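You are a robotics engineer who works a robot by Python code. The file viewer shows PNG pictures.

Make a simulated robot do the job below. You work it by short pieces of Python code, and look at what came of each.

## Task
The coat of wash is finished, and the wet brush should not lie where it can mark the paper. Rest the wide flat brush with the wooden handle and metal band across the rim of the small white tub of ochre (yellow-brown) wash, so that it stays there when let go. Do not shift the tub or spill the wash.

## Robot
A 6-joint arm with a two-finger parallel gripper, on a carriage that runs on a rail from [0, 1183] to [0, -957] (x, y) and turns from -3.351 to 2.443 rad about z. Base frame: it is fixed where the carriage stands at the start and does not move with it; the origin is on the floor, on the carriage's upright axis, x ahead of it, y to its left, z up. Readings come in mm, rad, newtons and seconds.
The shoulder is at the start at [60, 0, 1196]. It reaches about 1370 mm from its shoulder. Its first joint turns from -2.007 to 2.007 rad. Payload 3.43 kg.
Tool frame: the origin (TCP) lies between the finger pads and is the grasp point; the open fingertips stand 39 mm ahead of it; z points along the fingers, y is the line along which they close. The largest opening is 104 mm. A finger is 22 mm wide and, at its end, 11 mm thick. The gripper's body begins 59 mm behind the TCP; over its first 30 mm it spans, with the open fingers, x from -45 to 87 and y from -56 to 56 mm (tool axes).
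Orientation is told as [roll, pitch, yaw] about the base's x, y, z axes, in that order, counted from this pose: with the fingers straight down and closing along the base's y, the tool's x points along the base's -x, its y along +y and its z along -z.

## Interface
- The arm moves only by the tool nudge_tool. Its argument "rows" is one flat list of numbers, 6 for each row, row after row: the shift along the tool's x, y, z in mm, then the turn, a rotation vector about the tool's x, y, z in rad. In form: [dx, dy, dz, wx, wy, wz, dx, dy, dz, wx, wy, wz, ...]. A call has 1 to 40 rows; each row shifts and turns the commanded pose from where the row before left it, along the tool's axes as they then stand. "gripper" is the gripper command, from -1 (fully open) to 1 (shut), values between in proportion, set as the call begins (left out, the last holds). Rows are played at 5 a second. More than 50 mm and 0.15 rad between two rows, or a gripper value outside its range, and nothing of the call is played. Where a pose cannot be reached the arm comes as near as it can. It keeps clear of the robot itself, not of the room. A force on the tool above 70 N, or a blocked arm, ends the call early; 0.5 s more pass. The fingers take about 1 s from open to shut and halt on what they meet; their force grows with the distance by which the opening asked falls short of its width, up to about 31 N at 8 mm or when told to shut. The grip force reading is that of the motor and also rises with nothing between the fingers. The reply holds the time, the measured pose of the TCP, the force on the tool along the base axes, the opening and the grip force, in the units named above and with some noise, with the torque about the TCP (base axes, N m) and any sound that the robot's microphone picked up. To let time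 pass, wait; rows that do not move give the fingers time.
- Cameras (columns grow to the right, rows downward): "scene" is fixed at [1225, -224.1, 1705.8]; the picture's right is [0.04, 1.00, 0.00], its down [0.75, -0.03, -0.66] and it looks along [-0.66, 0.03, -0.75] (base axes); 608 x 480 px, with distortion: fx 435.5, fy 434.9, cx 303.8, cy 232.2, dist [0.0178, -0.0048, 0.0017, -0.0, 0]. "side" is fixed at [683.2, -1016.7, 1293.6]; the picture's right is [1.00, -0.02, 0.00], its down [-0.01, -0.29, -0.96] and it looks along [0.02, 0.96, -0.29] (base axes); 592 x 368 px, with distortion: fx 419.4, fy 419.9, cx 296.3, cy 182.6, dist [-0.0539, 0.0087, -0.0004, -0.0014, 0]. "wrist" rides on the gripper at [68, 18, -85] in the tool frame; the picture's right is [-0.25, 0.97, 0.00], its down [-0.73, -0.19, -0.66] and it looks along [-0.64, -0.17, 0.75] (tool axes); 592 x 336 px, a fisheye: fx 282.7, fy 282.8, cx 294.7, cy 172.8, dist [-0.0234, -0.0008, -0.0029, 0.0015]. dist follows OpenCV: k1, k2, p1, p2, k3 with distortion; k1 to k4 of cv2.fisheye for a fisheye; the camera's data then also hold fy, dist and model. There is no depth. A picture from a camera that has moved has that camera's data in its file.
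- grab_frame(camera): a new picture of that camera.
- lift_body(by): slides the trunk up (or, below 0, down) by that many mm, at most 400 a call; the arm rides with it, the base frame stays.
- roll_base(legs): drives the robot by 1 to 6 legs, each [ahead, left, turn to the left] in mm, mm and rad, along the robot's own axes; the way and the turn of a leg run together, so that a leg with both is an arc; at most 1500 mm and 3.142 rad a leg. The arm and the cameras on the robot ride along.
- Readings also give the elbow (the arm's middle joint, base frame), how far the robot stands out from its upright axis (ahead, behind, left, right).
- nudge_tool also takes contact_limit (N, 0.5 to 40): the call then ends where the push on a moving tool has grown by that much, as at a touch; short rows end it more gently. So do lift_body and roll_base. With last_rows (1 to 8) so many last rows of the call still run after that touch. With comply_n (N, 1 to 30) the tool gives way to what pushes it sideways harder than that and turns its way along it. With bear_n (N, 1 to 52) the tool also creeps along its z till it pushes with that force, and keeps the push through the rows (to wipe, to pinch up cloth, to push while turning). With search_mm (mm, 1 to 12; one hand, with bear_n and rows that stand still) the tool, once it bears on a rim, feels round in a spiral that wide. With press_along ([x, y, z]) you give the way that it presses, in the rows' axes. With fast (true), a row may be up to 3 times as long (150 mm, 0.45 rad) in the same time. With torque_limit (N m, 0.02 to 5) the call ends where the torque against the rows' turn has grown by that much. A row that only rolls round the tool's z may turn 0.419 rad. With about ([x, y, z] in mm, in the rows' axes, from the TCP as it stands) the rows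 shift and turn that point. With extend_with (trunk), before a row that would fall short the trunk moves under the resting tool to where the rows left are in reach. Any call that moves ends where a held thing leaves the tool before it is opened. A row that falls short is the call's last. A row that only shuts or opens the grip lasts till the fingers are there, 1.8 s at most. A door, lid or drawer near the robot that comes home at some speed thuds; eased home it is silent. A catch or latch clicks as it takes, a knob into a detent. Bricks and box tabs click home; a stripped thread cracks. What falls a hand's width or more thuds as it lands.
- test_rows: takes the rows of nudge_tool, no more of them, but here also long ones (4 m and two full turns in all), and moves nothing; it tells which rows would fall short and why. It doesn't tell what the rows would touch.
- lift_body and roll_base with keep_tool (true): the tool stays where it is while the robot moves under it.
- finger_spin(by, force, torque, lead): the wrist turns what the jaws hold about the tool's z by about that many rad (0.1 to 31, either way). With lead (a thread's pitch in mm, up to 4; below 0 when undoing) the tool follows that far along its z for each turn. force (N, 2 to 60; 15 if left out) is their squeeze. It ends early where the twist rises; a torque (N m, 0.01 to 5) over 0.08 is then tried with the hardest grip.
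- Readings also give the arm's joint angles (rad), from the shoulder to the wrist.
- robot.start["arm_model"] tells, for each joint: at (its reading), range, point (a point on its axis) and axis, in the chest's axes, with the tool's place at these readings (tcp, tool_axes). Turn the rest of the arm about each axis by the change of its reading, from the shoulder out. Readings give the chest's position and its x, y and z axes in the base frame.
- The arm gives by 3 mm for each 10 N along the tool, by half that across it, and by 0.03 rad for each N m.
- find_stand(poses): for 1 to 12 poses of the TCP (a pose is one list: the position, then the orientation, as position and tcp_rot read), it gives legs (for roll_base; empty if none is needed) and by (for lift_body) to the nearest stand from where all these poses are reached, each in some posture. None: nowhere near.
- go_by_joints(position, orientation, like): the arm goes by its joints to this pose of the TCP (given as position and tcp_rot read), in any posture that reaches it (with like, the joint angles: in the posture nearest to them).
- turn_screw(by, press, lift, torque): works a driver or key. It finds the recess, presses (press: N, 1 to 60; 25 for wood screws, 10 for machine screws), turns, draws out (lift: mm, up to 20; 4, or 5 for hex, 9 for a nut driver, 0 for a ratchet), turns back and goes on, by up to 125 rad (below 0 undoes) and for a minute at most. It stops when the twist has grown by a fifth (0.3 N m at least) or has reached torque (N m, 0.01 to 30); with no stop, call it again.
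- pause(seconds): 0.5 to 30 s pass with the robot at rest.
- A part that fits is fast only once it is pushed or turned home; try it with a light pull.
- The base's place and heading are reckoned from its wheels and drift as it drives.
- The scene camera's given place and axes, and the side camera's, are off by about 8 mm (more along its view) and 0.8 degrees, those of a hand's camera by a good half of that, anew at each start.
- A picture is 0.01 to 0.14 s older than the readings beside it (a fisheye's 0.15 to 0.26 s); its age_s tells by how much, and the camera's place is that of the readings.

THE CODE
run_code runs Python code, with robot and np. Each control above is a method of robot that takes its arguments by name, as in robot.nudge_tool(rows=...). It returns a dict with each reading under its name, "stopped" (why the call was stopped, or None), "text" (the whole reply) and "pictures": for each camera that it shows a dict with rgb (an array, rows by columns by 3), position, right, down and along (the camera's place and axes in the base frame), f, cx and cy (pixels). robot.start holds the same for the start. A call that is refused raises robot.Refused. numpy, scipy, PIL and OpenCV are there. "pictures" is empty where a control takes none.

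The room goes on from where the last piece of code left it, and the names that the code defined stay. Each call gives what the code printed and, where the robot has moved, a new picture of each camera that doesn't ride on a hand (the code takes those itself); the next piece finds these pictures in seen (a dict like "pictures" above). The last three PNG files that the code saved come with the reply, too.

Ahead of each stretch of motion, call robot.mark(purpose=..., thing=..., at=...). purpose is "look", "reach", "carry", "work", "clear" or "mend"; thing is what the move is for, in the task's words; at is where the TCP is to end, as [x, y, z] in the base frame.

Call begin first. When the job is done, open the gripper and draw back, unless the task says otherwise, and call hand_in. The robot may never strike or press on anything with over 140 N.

Request:
begin()

```text
The code runs in /workdir/runs/start0.
time_s: 0.0
position: [392.0, -44.8, 1314.0]
tcp_rot: [-0.002, 0.005, -0.123]
force: [-0.6, 0.4, -0.3]
wrist_torque: [0.03, -0.01, -0.02]
grip_width: 104.1
grip_force: 0.1
joint angles: [0.133, -0.007, 0.0, 2.56, -0.002, 0.593, -0.009]
elbow: [101.3, -6.2, 1888.3]
trunk travel left (down, up): [-811.0, 179.0]
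robot x, y, heading: [-2.4, 1.5, 0.001]
stands out: [457.0, 276.0, 1413.0, 1187.0]
chest position: [0.5, 0.1, 1195.6]
chest axes: [[1.0, 0.0, 0.0], [0.0, 1.0, 0.0], [0.0, 0.0, 1.0]]
at 0 s; pictures: scene, side
```

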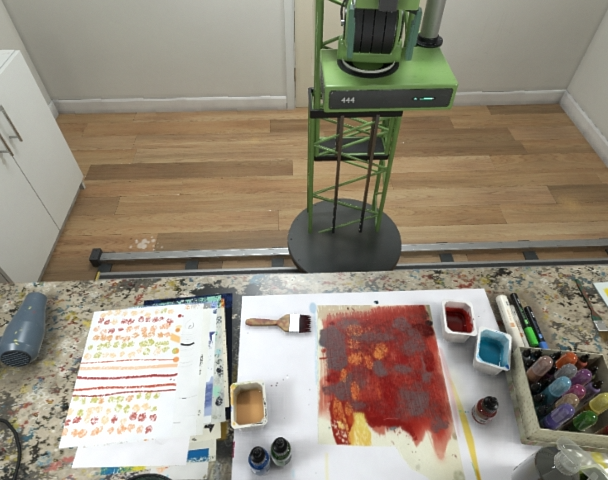

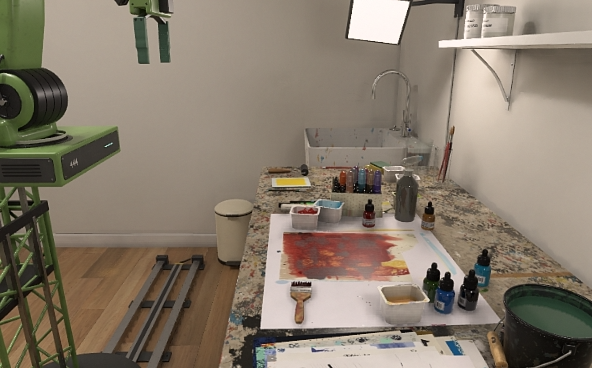

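```python
import cv2
from PIL import Image
print(robot.start.keys())
print(robot.start['arm_model'])
P={}
for c in ['scene','side','wrist']:
    r=robot.grab_frame(camera=c)
    P[c]=r['pictures'][c]
    print({k:v for k,v in P[c].items() if k!='rgb'})
def crop(p,box,s,name):
    x0,y0,x1,y1=box
    im=Image.fromarray(np.asarray(p['rgb']).astype(np.uint8)).crop(box).resize(((x1-x0)*s,(y1-y0)*s),Image.BICUBIC)
    im.save(name)
crop(P['scene'],(215,295,335,445),7,'a.png')
crop(P['side'],(275,260,455,340),6,'b.png')
crop(P['wrist'],(0,0,592,336),2,'c.png')
```

```text
dict_keys(['stopped', 'text', 'time_s', 'position', 'tcp_rot', 'force', 'wrist_torque', 'grip_width', 'grip_force', 'joint angles', 'elbow', 'trunk travel left (down, up)', 'robot x, y, heading', 'stands out', 'chest position', 'chest axes', 'pictures', 'arm_model'])
{'at': [0.1323, -0.00716, 0.0, 2.56005, -0.00244, 0.59341, -0.00785], 'range': [[-1.95477, 1.95477], [-0.31416, 2.70526], [0.0, 0.0], [0.03491, 2.56563], [-2.86234, 2.86234], [-2.00713, 2.00713], [-3.00197, 3.00197]], 'point': [[60.0, 0.0, -100.0], [60.0, 0.0, 0.0], [58.5, 0.2, 207.0], [101.1, -5.5, 690.3], [220.4, -21.3, 593.7], [392.6, -44.2, 333.5], [392.3, -44.3, 263.5]], 'axis': [[0.0, 0.0, -1.0], [0.1319, 0.9913, 0.0], [0.0, 0.0, 0.0], [0.1319, 0.9913, 0.0], [0.5504, -0.0732, -0.8317], [0.1298, 0.9915, -0.0014], [-0.0049, -0.0007, -1.0]], 'slides': [False, False, False, False, False, False, False], 'tcp': [391.5, -44.4, 119.0], 'tool_axes': [[-0.9925, 0.122, 0.0047], [0.122, 0.9925, -0.0013], [-0.0049, -0.0007, -1.0]]}
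{'position': array([1225. , -224.1, 1705.8]), 'right': array([0.0394, 0.9992, 0.    ]), 'down': array([ 0.7524, -0.0296, -0.658 ]), 'along': array([-0.6575,  0.0259, -0.753 ]), 'f': 435.5, 'cx': 303.8, 'cy': 232.2, 'fy': 434.9, 'dist': array([ 0.0178, -0.0048,  0.0017, -0.    ,  0.    ]), 'model': 'radial', 'age_s': 0.123}
{'position': array([  683.2, -1016.7,  1293.6]), 'right': array([ 0.9998, -0.0187,  0.    ]), 'down': array([-0.0055, -0.2944, -0.9557]), 'along': array([ 0.0179,  0.9555, -0.2944]), 'f': 419.4, 'cx': 296.3, 'cy': 182.6, 'fy': 419.9, 'dist': array([-0.0539,  0.0087, -0.0004, -0.0014,  0.    ]), 'model': 'radial', 'age_s': 0.093}
{'position': array([ 326.7,  -19. , 1399.4]), 'right': array([ 0.3691,  0.9293, -0.0028]), 'down': array([ 0.704 , -0.2777,  0.6536]), 'along': array([ 0.6067, -0.2433, -0.7568]), 'f': 282.7, 'cx': 294.7, 'cy': 172.8, 'fy': 282.8, 'dist': array([-0.0234, -0.0008, -0.0029,  0.0015]), 'model': 'fisheye', 'age_s': 0.198}
at 0 s; pictures: a.png, b.png, c.png
```

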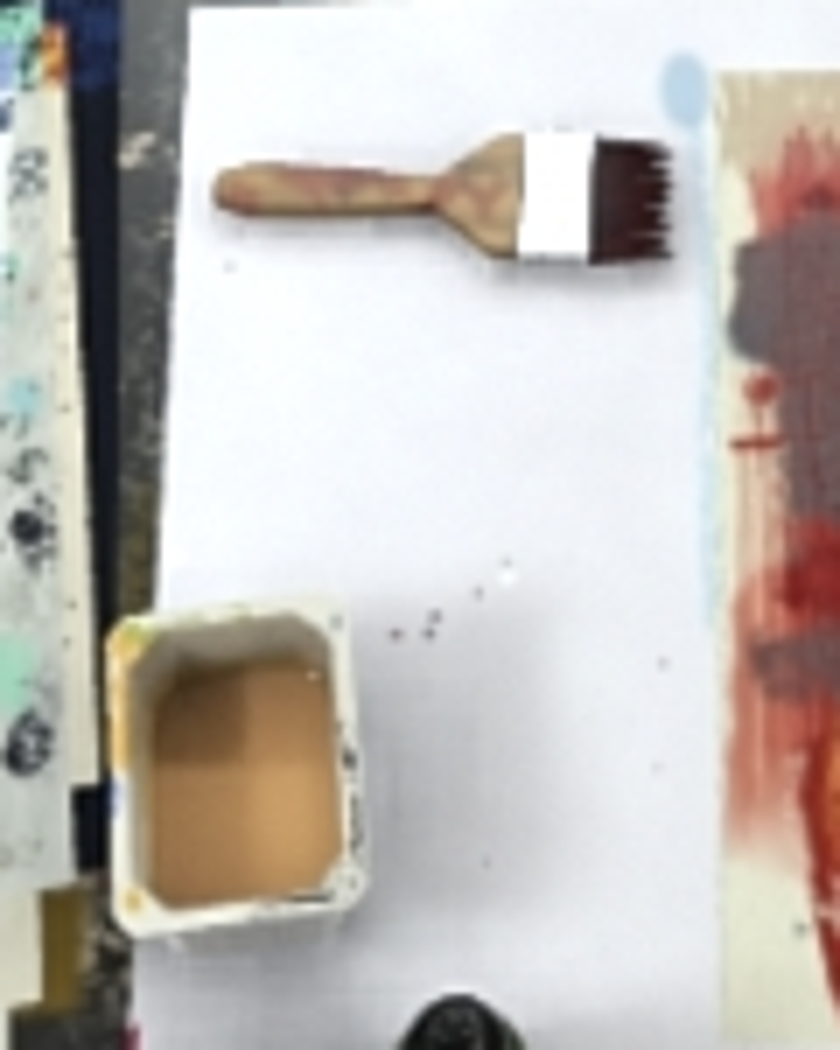

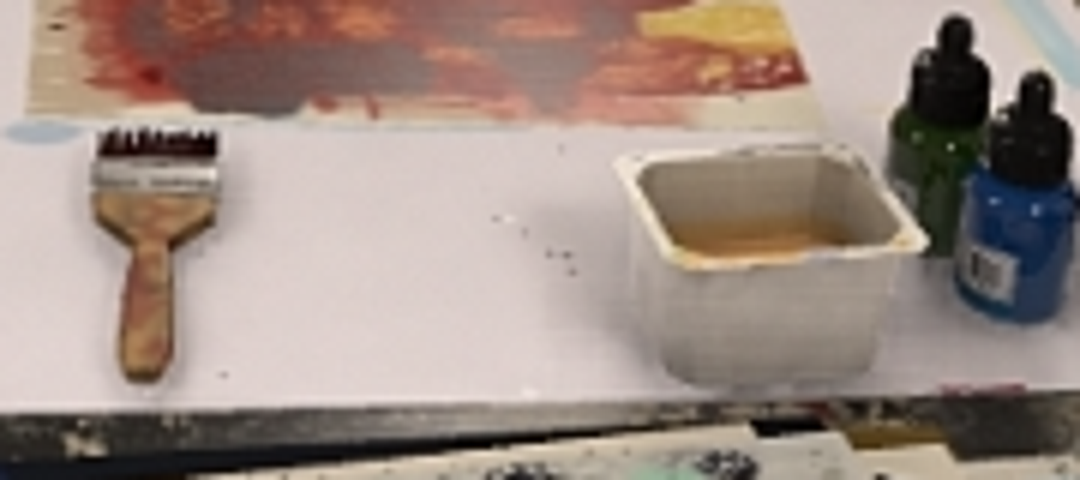

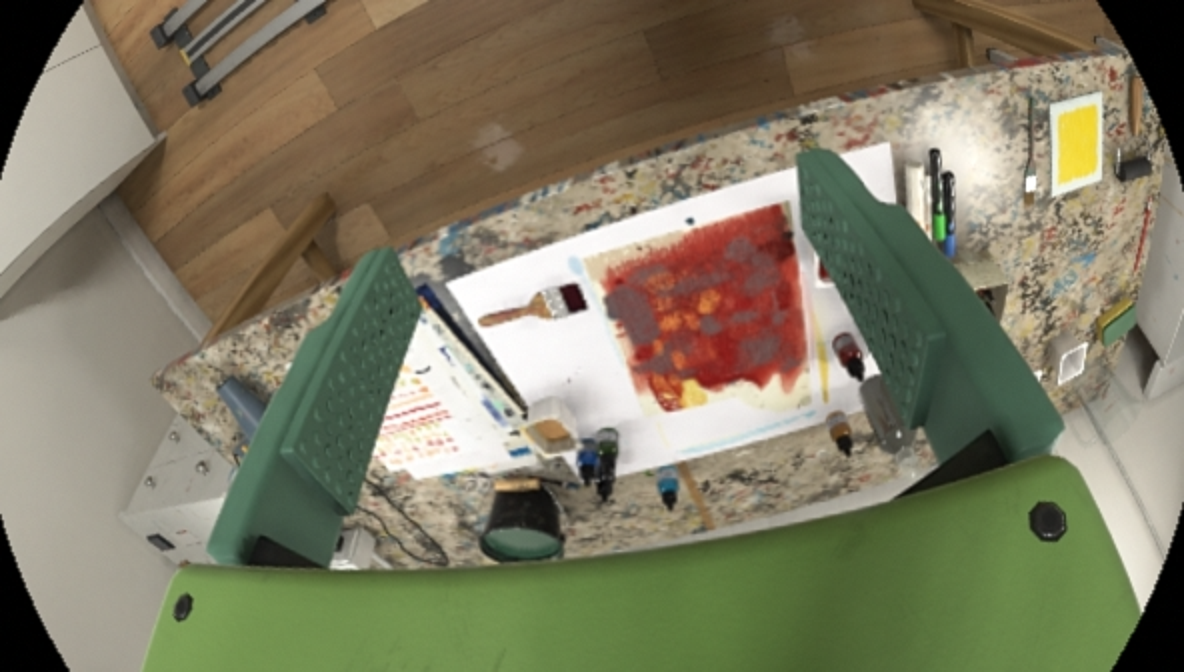

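```python
def K(p): return np.array([[p['f'],0,p['cx']],[0,p['fy'],p['cy']],[0,0,1.]])
def ray(p,uv):
    pts=np.array(uv,float).reshape(1,1,2)
    if p['model']=='fisheye': n=cv2.fisheye.undistortPoints(pts,K(p),np.array(p['dist'],float))
    else: n=cv2.undistortPoints(pts,K(p),np.array(p['dist'],float))
    x,y=n.ravel()
    d=x*np.array(p['right'])+y*np.array(p['down'])+np.array(p['along'])
    return np.array(p['position'],float),d/np.linalg.norm(d)
def proj(p,X):
    X=np.array(X,float).reshape(-1,3)-p['position']
    c=np.stack([X@p['right'],X@p['down'],X@p['along']],1)
    if p['model']=='fisheye': uv,_=cv2.fisheye.projectPoints(c.reshape(-1,1,3),np.zeros(3),np.zeros(3),K(p),np.array(p['dist'],float))
    else: uv,_=cv2.projectPoints(c,np.zeros(3),np.zeros(3),K(p),np.array(p['dist'],float))
    return uv.reshape(-1,2)
def tri(*obs):
    A=np.zeros((3,3));b=np.zeros(3);rs=[]
    for p,uv in obs:
        o,d=ray(p,uv);M=np.eye(3)-np.outer(d,d);A+=M;b+=M@o;rs.append((o,M))
    X=np.linalg.solve(A,b)
    return X.round(1),[round(float(np.linalg.norm(M@(X-o))),1) for o,M in rs]
def onz(p,uv,z):
    o,d=ray(p,uv);return (o+d*(z-o[2])/d[2]).round(1)
A=lambda x,y:(P['scene'],(215+x/7-.5,295+y/7-.5))
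B=lambda x,y:(P['side'],(275+x/6-.5,260+y/6-.5))
C=lambda x,y:(P['wrist'],(x/2-.5,y/2-.5))
F={'hend':[A(213,190),B(143,374),C(479,322)],
'neck':[A(435,192),B(152,245),C(529,309)],
'ferr_near_robot':[A(524,133),B(92,190)],
'ferr_far':[A(518,256),B(218,193)],
'tip':[A(671,203),B(160,133),C(583,296)],
'blue':[A(685,88),B(42,131),C(575,265)],
'dot':[A(229,266),B(224,374)],
'dot2':[A(396,634),B(573,272)],
'dot3':[A(662,663),B(561,149)],
'tub1':[A(105,620),B(672,268)],
'tub2':[A(345,595),B(612,157)],
'tub3':[A(372,905),B(850,143)],
'tub4':[A(115,940),B(932,250)],
}
for k,v in F.items():
    print(k,tri(*v[:2]), tri(*v) if len(v)>2 else '')
crop(P['scene'],(200,280,608,480),3,'a.png')
crop(P['side'],(220,150,592,368),4,'b.png')
crop(P['wrist'],(200,100,360,260),6,'c.png')
```

```text
hend (array([ 704.1, -339.3,  805.5]), [5.0, 5.0]) (array([ 705.1, -337.2,  804.9]), [5.2, 5.5, 3.0])
neck (array([ 708.4, -265.7,  805.5]), [4.5, 4.5]) (array([ 709.7, -263.6,  805.5]), [4.7, 5.2, 3.5])
ferr_near_robot (array([ 688.3, -235.7,  808.5]), [5.0, 5.0]) 
ferr_far (array([ 733.4, -238.2,  808. ]), [5.5, 5.5]) 
tip (array([ 713.7, -187.3,  802.9]), [4.8, 4.8]) (array([ 715.7, -187.5,  805.2]), [4.3, 6.1, 3.0])
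blue (array([ 669. , -180.6,  800.5]), [4.3, 4.3]) (array([ 670.6, -180.2,  802. ]), [3.8, 5.2, 2.6])
dot (array([ 730.1, -333.2,  800.9]), [4.8, 4.8]) 
dot2 (array([ 853.6, -276.7,  799.3]), [5.5, 5.5]) 
dot3 (array([ 864.7, -196.6,  798.9]), [6.2, 6.2]) 
tub1 (array([ 867.1, -356. ,  852.5]), [6.1, 6.1]) 
tub2 (array([ 862. , -288.2,  850.7]), [5.9, 5.9]) 
tub3 (array([ 946.1, -278.5,  848.7]), [6.7, 6.7]) 
tub4 (array([ 952.6, -346.4,  850.7]), [7.0, 7.0])
at 0 s; pictures: a.png, b.png, c.png
```

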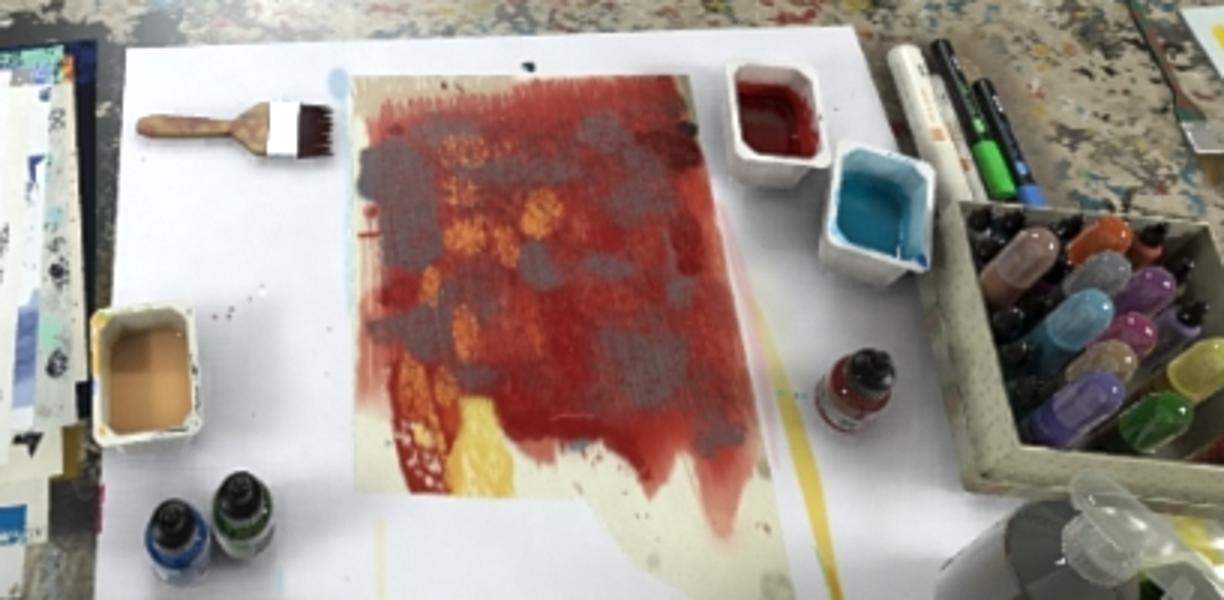

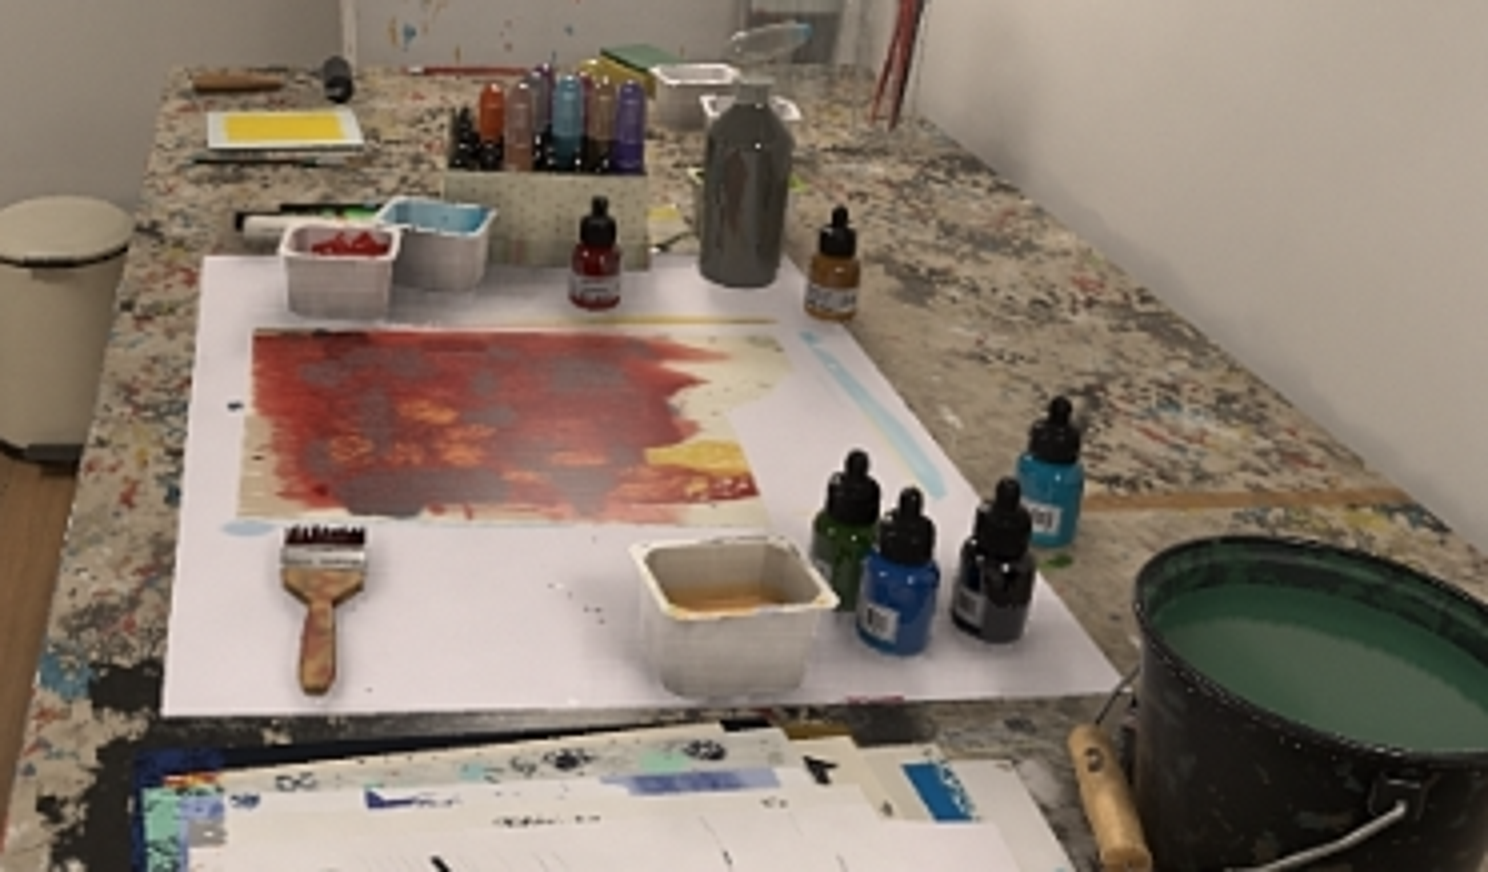

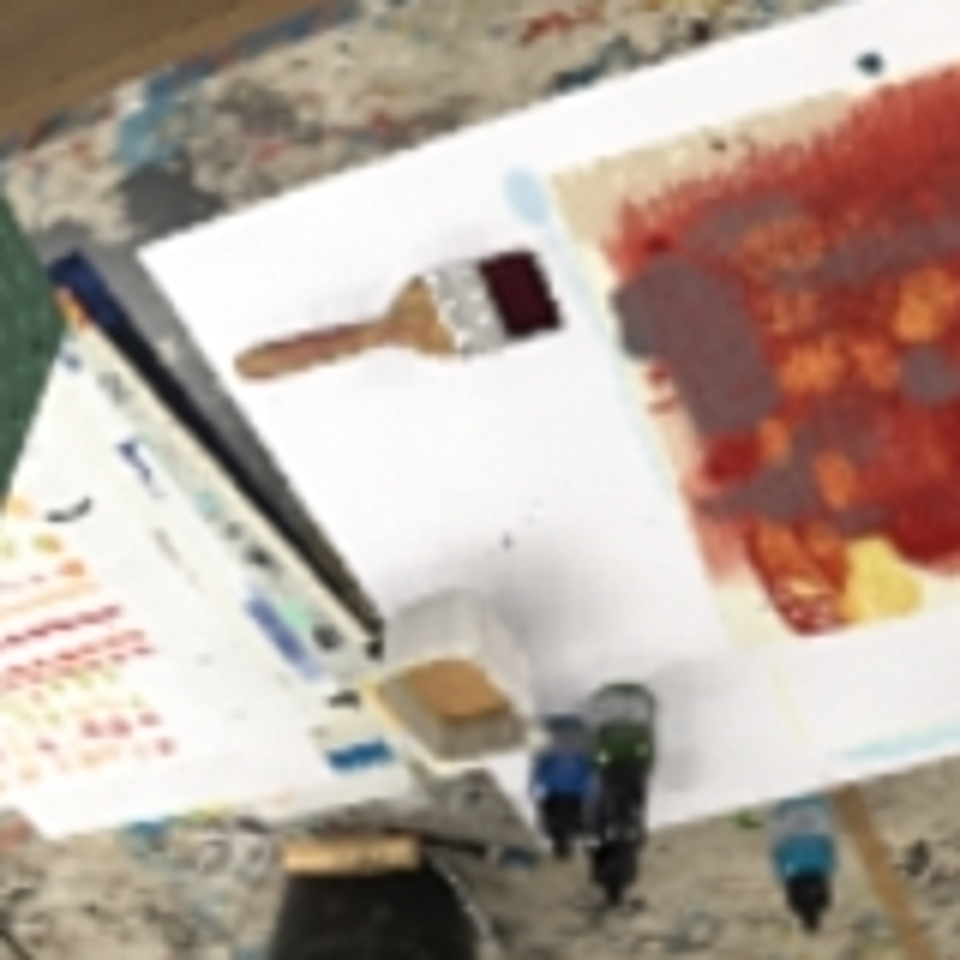

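```python
from scipy.spatial.transform import Rotation as Ro, Slerp
R0=np.diag([-1.,1,-1])
def Rof(rpy): return Ro.from_euler('xyz',rpy).as_matrix()@R0
print(Rof(robot.start['tcp_rot']).T.round(3))
def rows_from(p0,Ra,poses):
    rows=[];p=np.array(p0,float);R=Ra
    for q,S in poses:
        rows+=list(R.T@(np.array(q)-p))+list(Ro.from_matrix(R.T@S).as_rotvec());p=np.array(q,float);R=S
    return [float(x) for x in rows]
def ease(n):
    t=np.arange(1,n+1)/n;return t*t*(3-2*t)
def line(p0,Ra,p1,Rb,n):
    sl=Slerp([0,1],Ro.from_matrix([Ra,Rb]))
    return [(np.array(p0)+(np.array(p1)-np.array(p0))*s,sl(s).as_matrix()) for s in ease(n)]
cp=np.array(robot.start['position']);cR=Rof(robot.start['tcp_rot'])
tp=np.array([708,-279,925.]);tR=Rof([0,0,-np.pi/2-0.063])
rows=rows_from(cp,cR,line(cp,cR,tp,tR,19))
print(np.abs(np.array(rows).reshape(-1,6)).max(0))
print(robot.test_rows(rows=rows)['text'])
print(robot.find_stand(poses=[[708,-279,841,0,0,-1.634],[905,-340,892,0,0,-1.46]])['text'])
```

```text
[[-0.992  0.123  0.005]
 [ 0.123  0.992 -0.002]
 [-0.005 -0.001 -1.   ]]
[3.07020724e+01 1.52510031e+01 3.05995581e+01 4.24444450e-04
 1.97178135e-04 1.19163344e-01]
would fall short: row 14, 15, 16, 17 (row 14: the arm would meet the robot's body; short by 36.0 mm and 0.105 rad; no clear posture reaches the last pose from here; it does with the tool turned by [-0.192, -0.175, 0.0] rad about the base axes; with extend_with the robot looks for a place from which the rows are in reach)
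legs: [[0.0, -74.7, 0.0]]
by: 0.0
at 0 s; pictures: scene, side
```

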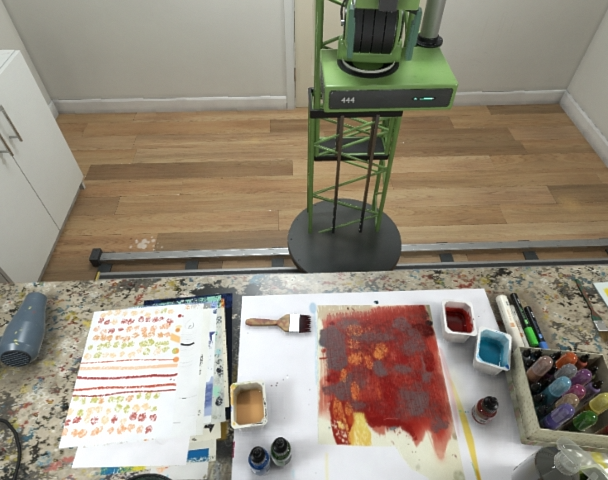

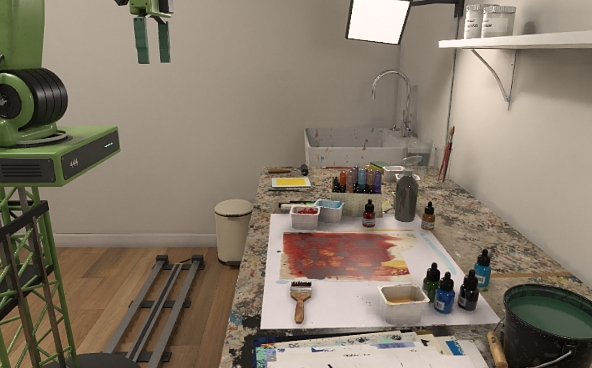

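```python
for yaw in [-1.634,1.508]:
    print('YAW',yaw)
    tR=Rof([0,0,yaw]);tR2=Rof([0,0,yaw+0.175])
    rows=rows_from(cp,cR,line(cp,cR,tp,tR,19)+[([708,-279,841],tR),([708,-279,925],tR),([905,-340,925],tR2),([905,-340,890],tR2),([905,-340,1000],tR2)])
    print(robot.test_rows(rows=rows)['text'])
    for ps in [[[708,-279,925,0,0,yaw]],[[708,-279,841,0,0,yaw]],[[905,-340,892,0,0,yaw+.175]]]:
        print(ps,robot.find_stand(poses=ps)['text'])
```

```text
YAW -1.634
would fall short: row 14, 15, 16, 17, 18, 19, 20, 21, 22, 23, 24 (row 14: the arm would meet the robot's body; short by 36.0 mm and 0.105 rad; no clear posture reaches the last pose from here; it does with the tool turned by [-0.035, 0.262, 0.0] rad about the base axes; with extend_with the robot looks for a place from which the rows are in reach)
[[708, -279, 925, 0, 0, -1.634]] legs: [[0.0, -74.7, 0.0]]
by: 0.0
[[708, -279, 841, 0, 0, -1.634]] legs: [[0.0, -74.7, 0.0]]
by: 0.0
[[905, -340, 892, 0, 0, -1.4589999999999999]] legs: [[0.0, -74.7, 0.0]]
by: 0.0
YAW 1.508
would fall short: row 14, 15, 16, 17, 18, 19, 20, 21, 22, 23, 24 (row 14: the arm would meet the robot's body; short by 34.0 mm and 0.105 rad; no clear posture reaches the last pose from here; it does with the tool turned by [-0.157, -0.209, 0.0] rad about the base axes; with extend_with the robot looks for a place from which the rows are in reach)
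[[708, -279, 925, 0, 0, 1.508]] legs: [[0.0, -74.7, 0.0]]
by: 0.0
[[708, -279, 841, 0, 0, 1.508]] legs: [[0.0, -74.7, 0.0]]
by: 0.0
[[905, -340, 892, 0, 0, 1.683]] legs: [[0.0, -74.7, 0.0]]
by: 0.0
at 0 s; pictures: scene, side
```

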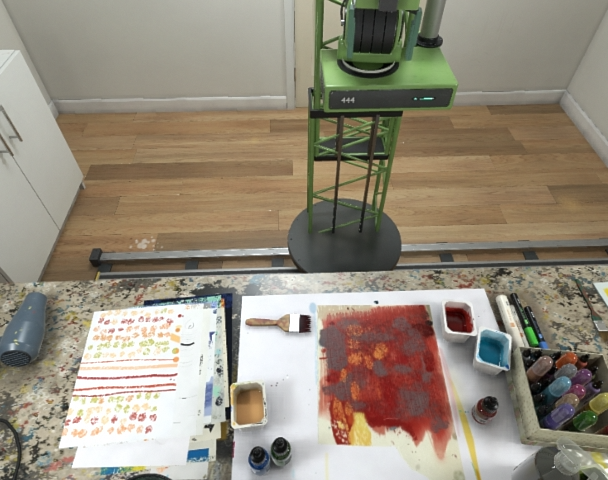

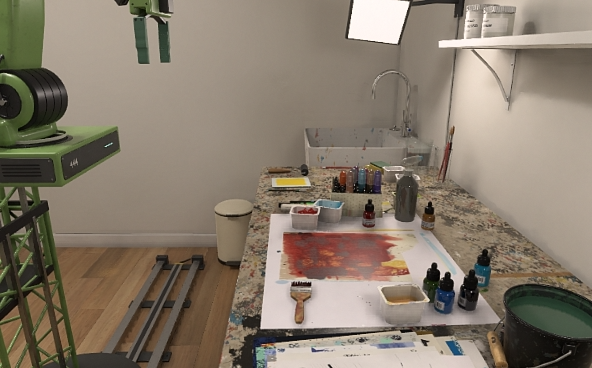

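```python
tR=Rof([0,0,-1.634])
robot.mark(purpose="reach",thing="wide flat brush",at=[708,-279,925])
r=robot.roll_base(legs=[[0,-150,0]])
print(r['text'])
W=[P['wrist']]
g=robot.grab_frame(camera='wrist');W.append(g['pictures']['wrist'])
S1=robot.grab_frame(camera='side')
cp=np.array(r['position']);cR=Rof(r['tcp_rot'])
rows=rows_from(cp,cR,line(cp,cR,tp,tR,18))
t=robot.test_rows(rows=rows);print(t['text'])
if 'would fall short' not in t['text']:
    r=robot.nudge_tool(rows=rows,gripper=0.1);print(r['text'])
    cp,cR=tp.copy(),tR.copy()
    g=robot.grab_frame(camera='wrist');W.append(g['pictures']['wrist'])
    crop(W[-1],(0,0,592,336),2,'c.png')
```

```text
time_s: 1.6
position: [392.5, -194.3, 1314.2]
tcp_rot: [-0.002, 0.005, -0.123]
force: [0.6, -0.8, -0.4]
wrist_torque: [-0.02, -0.02, -0.04]
grip_width: 104.1
grip_force: 0.1
joint angles: [0.133, -0.007, 0.0, 2.56, -0.002, 0.593, -0.009]
elbow: [100.4, -156.2, 1885.5]
trunk travel left (down, up): [-811.0, 179.0]
robot x, y, heading: [0.1, -148.2, -0.002]
stands out: [457.0, 276.0, 1562.0, 1038.0]
chest position: [0.9, -147.8, 1195.9]
chest axes: [[1.0, 0.0, 0.0], [0.0, 1.0, 0.0003], [0.0, -0.0003, 1.0]]
every row is in reach
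time_s: 5.7
position: [708.7, -278.9, 925.3]
tcp_rot: [-0.001, 0.001, -1.633]
force: [-0.7, 0.8, -1.0]
wrist_torque: [0.01, -0.04, 0.02]
grip_width: 46.3
grip_force: 0.0
joint angles: [0.197, 0.894, 0.0, 2.145, 0.037, 0.103, 1.401]
elbow: [612.9, -258.5, 1591.1]
joints allow a turn about the tool's z of: [1.571, -4.538]
trunk travel left (down, up): [-811.0, 179.0]
robot x, y, heading: [0.4, -148.5, 0.002]
stands out: [767.0, 276.0, 1562.0, 1038.0]
chest position: [0.8, -148.1, 1195.9]
chest axes: [[1.0, 0.0, 0.0001], [0.0, 1.0, 0.0], [-0.0001, 0.0, 1.0]]
at 6 s; pictures: scene, side, c.png
```

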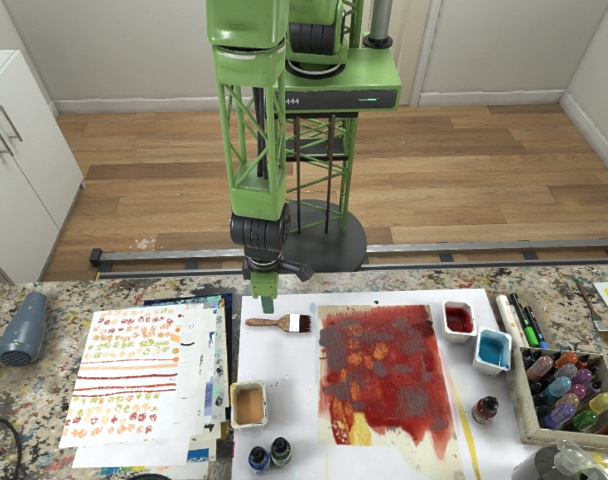

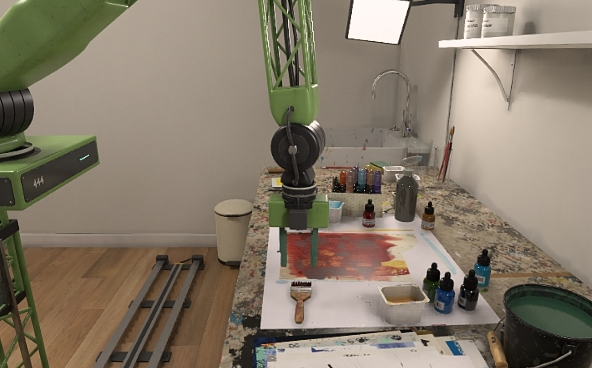

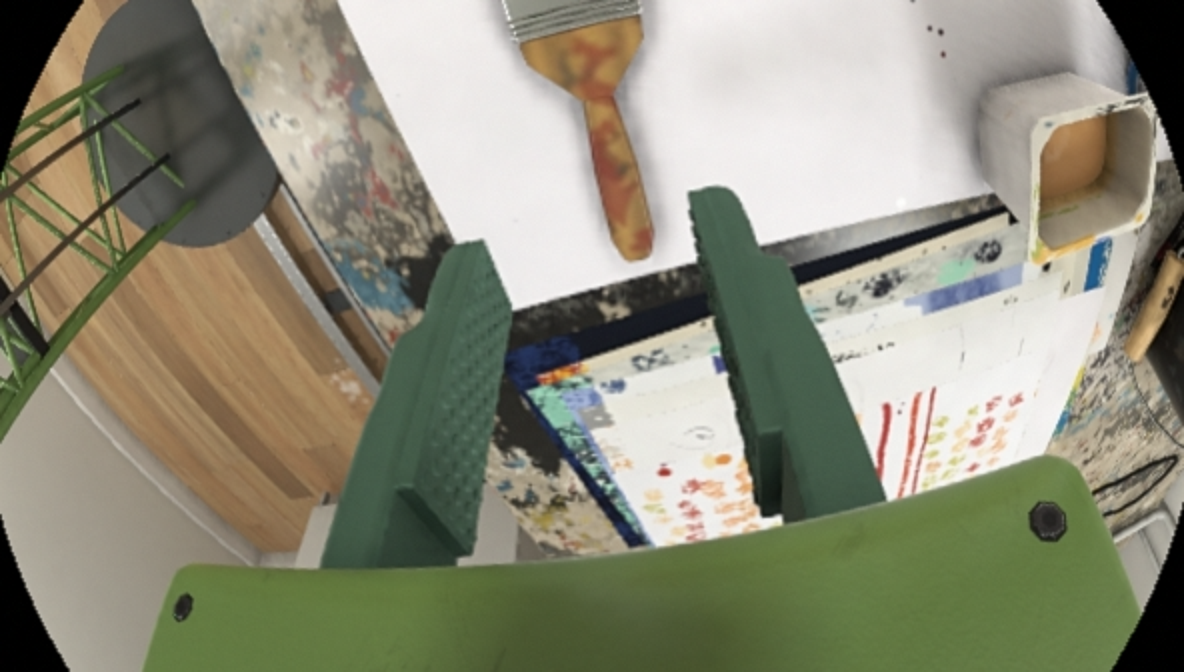

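```python
def avg(c,n=6):
    ps=[robot.grab_frame(camera=c)['pictures'][c] for _ in range(n)]
    p=dict(ps[-1]);p['rgb']=np.mean([np.asarray(q['rgb'],float) for q in ps],0).round().astype(np.uint8)
    for k in ['position','right','down','along']: p[k]=np.mean([q[k] for q in ps],0)
    return p
Q={c:avg(c) for c in ['scene','side','wrist']}
from PIL import ImageDraw
def crop2(p,box,s,name,pts=None):
    x0,y0,x1,y1=box
    im=Image.fromarray(np.asarray(p['rgb']).astype(np.uint8)).crop(box).resize(((x1-x0)*s,(y1-y0)*s),Image.BICUBIC)
    d=ImageDraw.Draw(im)
    if pts is not None:
        for u,v in proj(p,pts):
            x=(u+.5-x0)*s;y=(v+.5-y0)*s;d.ellipse([x-2,y-2,x+2,y+2],fill=(255,0,255))
    im.save(name)
def tips(p,R,w): return np.array([p+R@np.array([x,s*(w/2+t),39]) for s in(-1,1) for x in(-11,11) for t in (0,11)])
T=tips(np.array(r['position']),Rof(r['tcp_rot']),46.3)
crop2(Q['scene'],(215,255,335,445),6,'a.png',T)
crop2(Q['side'],(255,215,455,340),6,'b.png',T)
crop2(Q['wrist'],(190,0,592,200),4,'c.png',T)
print({k:v for k,v in Q['wrist'].items() if k!='rgb'})
```

```text
{'position': array([ 728.9, -211.7, 1010.3]), 'right': array([ 9.496e-01, -3.136e-01, -3.000e-04]), 'down': array([-0.2367, -0.7175,  0.6552]), 'along': array([-0.2057, -0.622 , -0.7555]), 'f': 282.7, 'cx': 294.7, 'cy': 172.8, 'fy': 282.8, 'dist': array([-0.0234, -0.0008, -0.0029,  0.0015]), 'model': 'fisheye', 'age_s': 0.205}
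at 6 s; pictures: a.png, b.png, c.png
```

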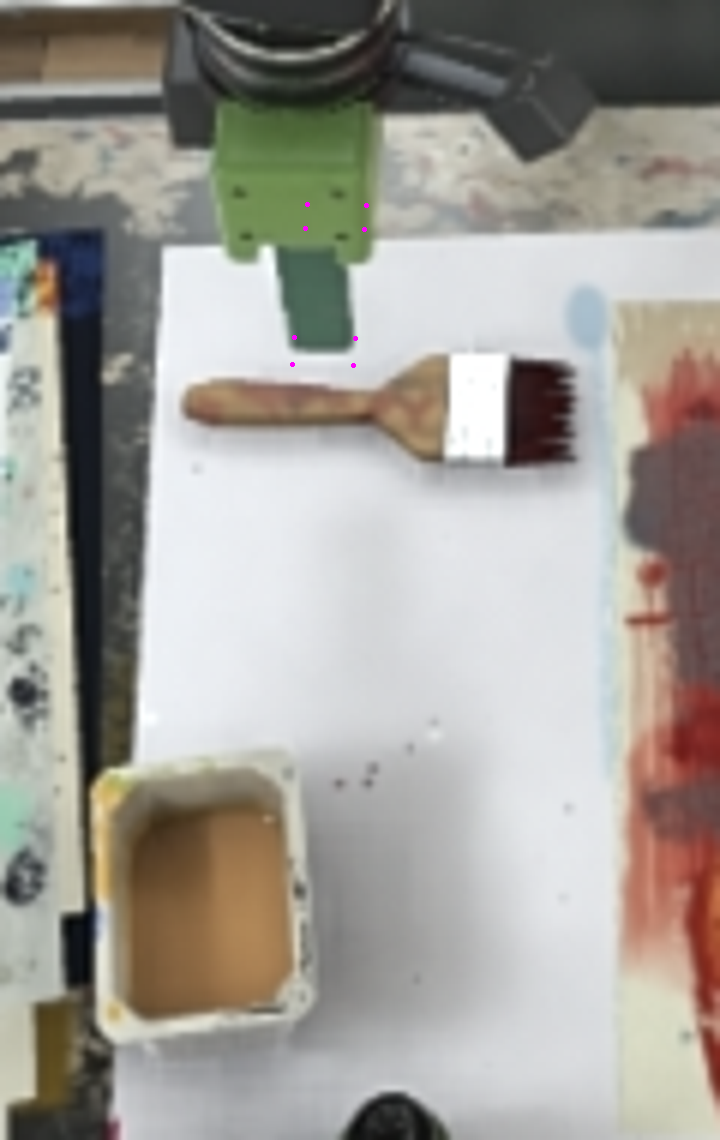

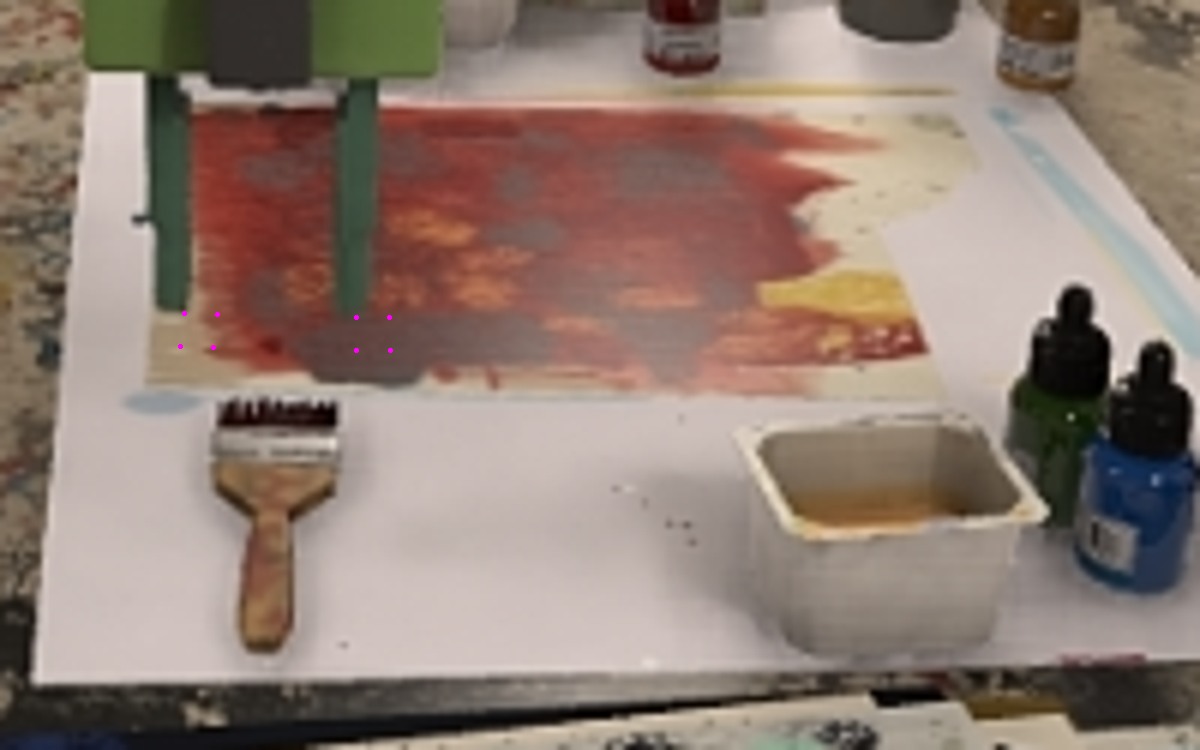

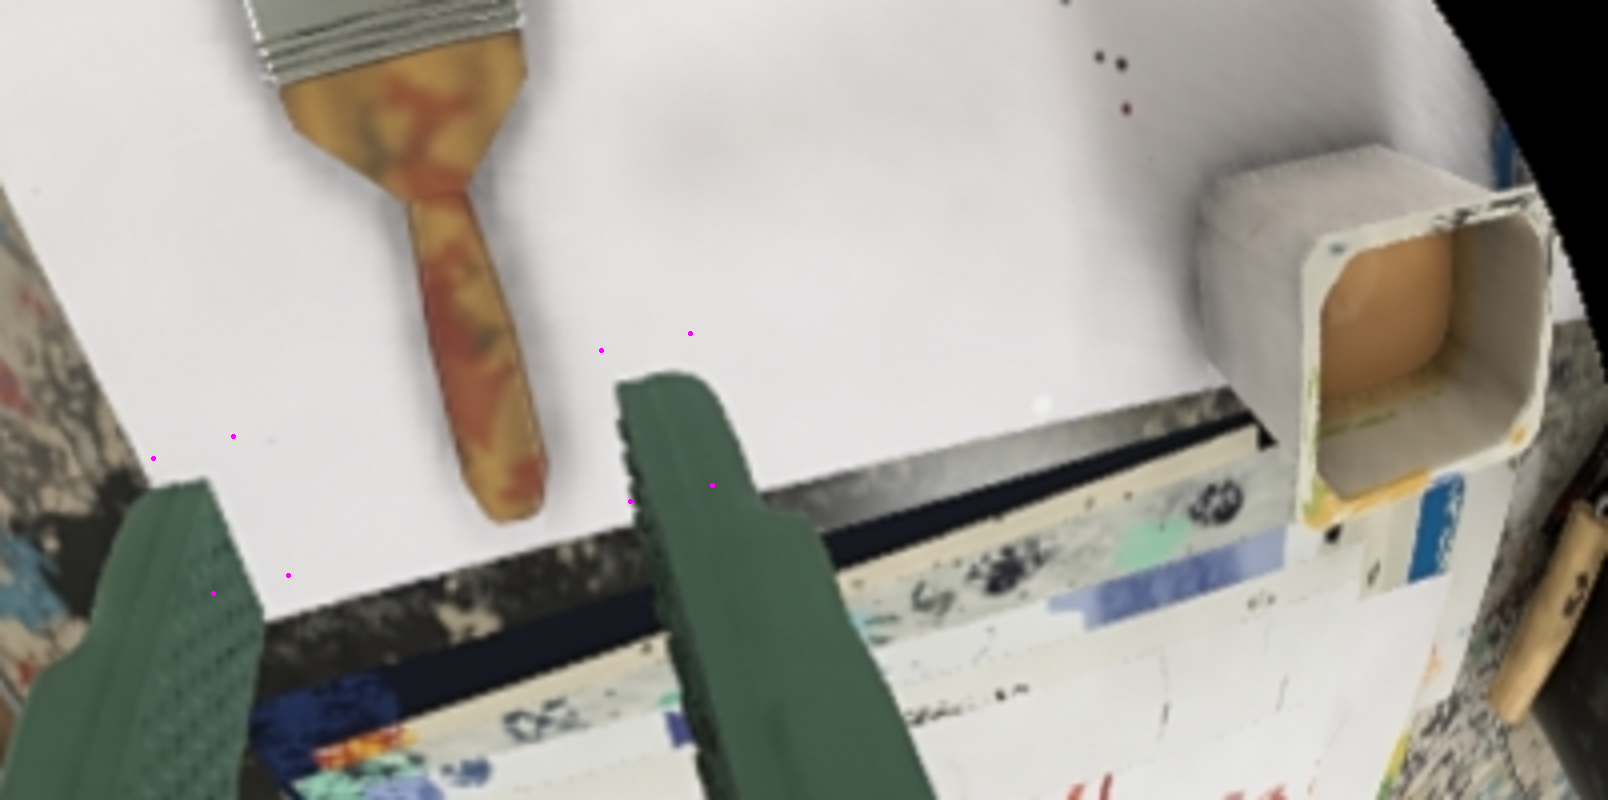

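```python
V={'scene':P['scene'],'side':P['side'],'w0':W[0],'w1':W[1],'w2':Q['wrist']}
def ortho(p,z,x0=560,x1=1060,y0=-650,y1=300,res=1.0):
    xs=np.arange(x0,x1,res);ys=np.arange(y0,y1,res)
    X,Y=np.meshgrid(xs,ys,indexing='ij')
    pts=np.stack([X,Y,np.full_like(X,z,dtype=float)],-1).reshape(-1,3)
    uv=proj(p,pts);uv[((pts-p['position'])@p['along'])<10]=-10
    uv=uv.reshape(len(xs),len(ys),2).astype(np.float32)
    return cv2.remap(np.asarray(p['rgb']).astype(np.uint8),uv[...,0],uv[...,1],cv2.INTER_CUBIC)
O={k:ortho(v,800) for k,v in V.items()}
Image.fromarray(np.vstack([O['scene'],O['side']])).save('a.png')
Image.fromarray(np.vstack([O['w0'],O['w1'],O['w2']])).save('b.png')
T0=tips(np.array(robot.start['position']),Rof(robot.start['tcp_rot']),104.1)
crop2(W[0],(150,50,450,200),5,'c.png',T0)
```

```text
at 6 s; pictures: a.png, b.png, c.png
```

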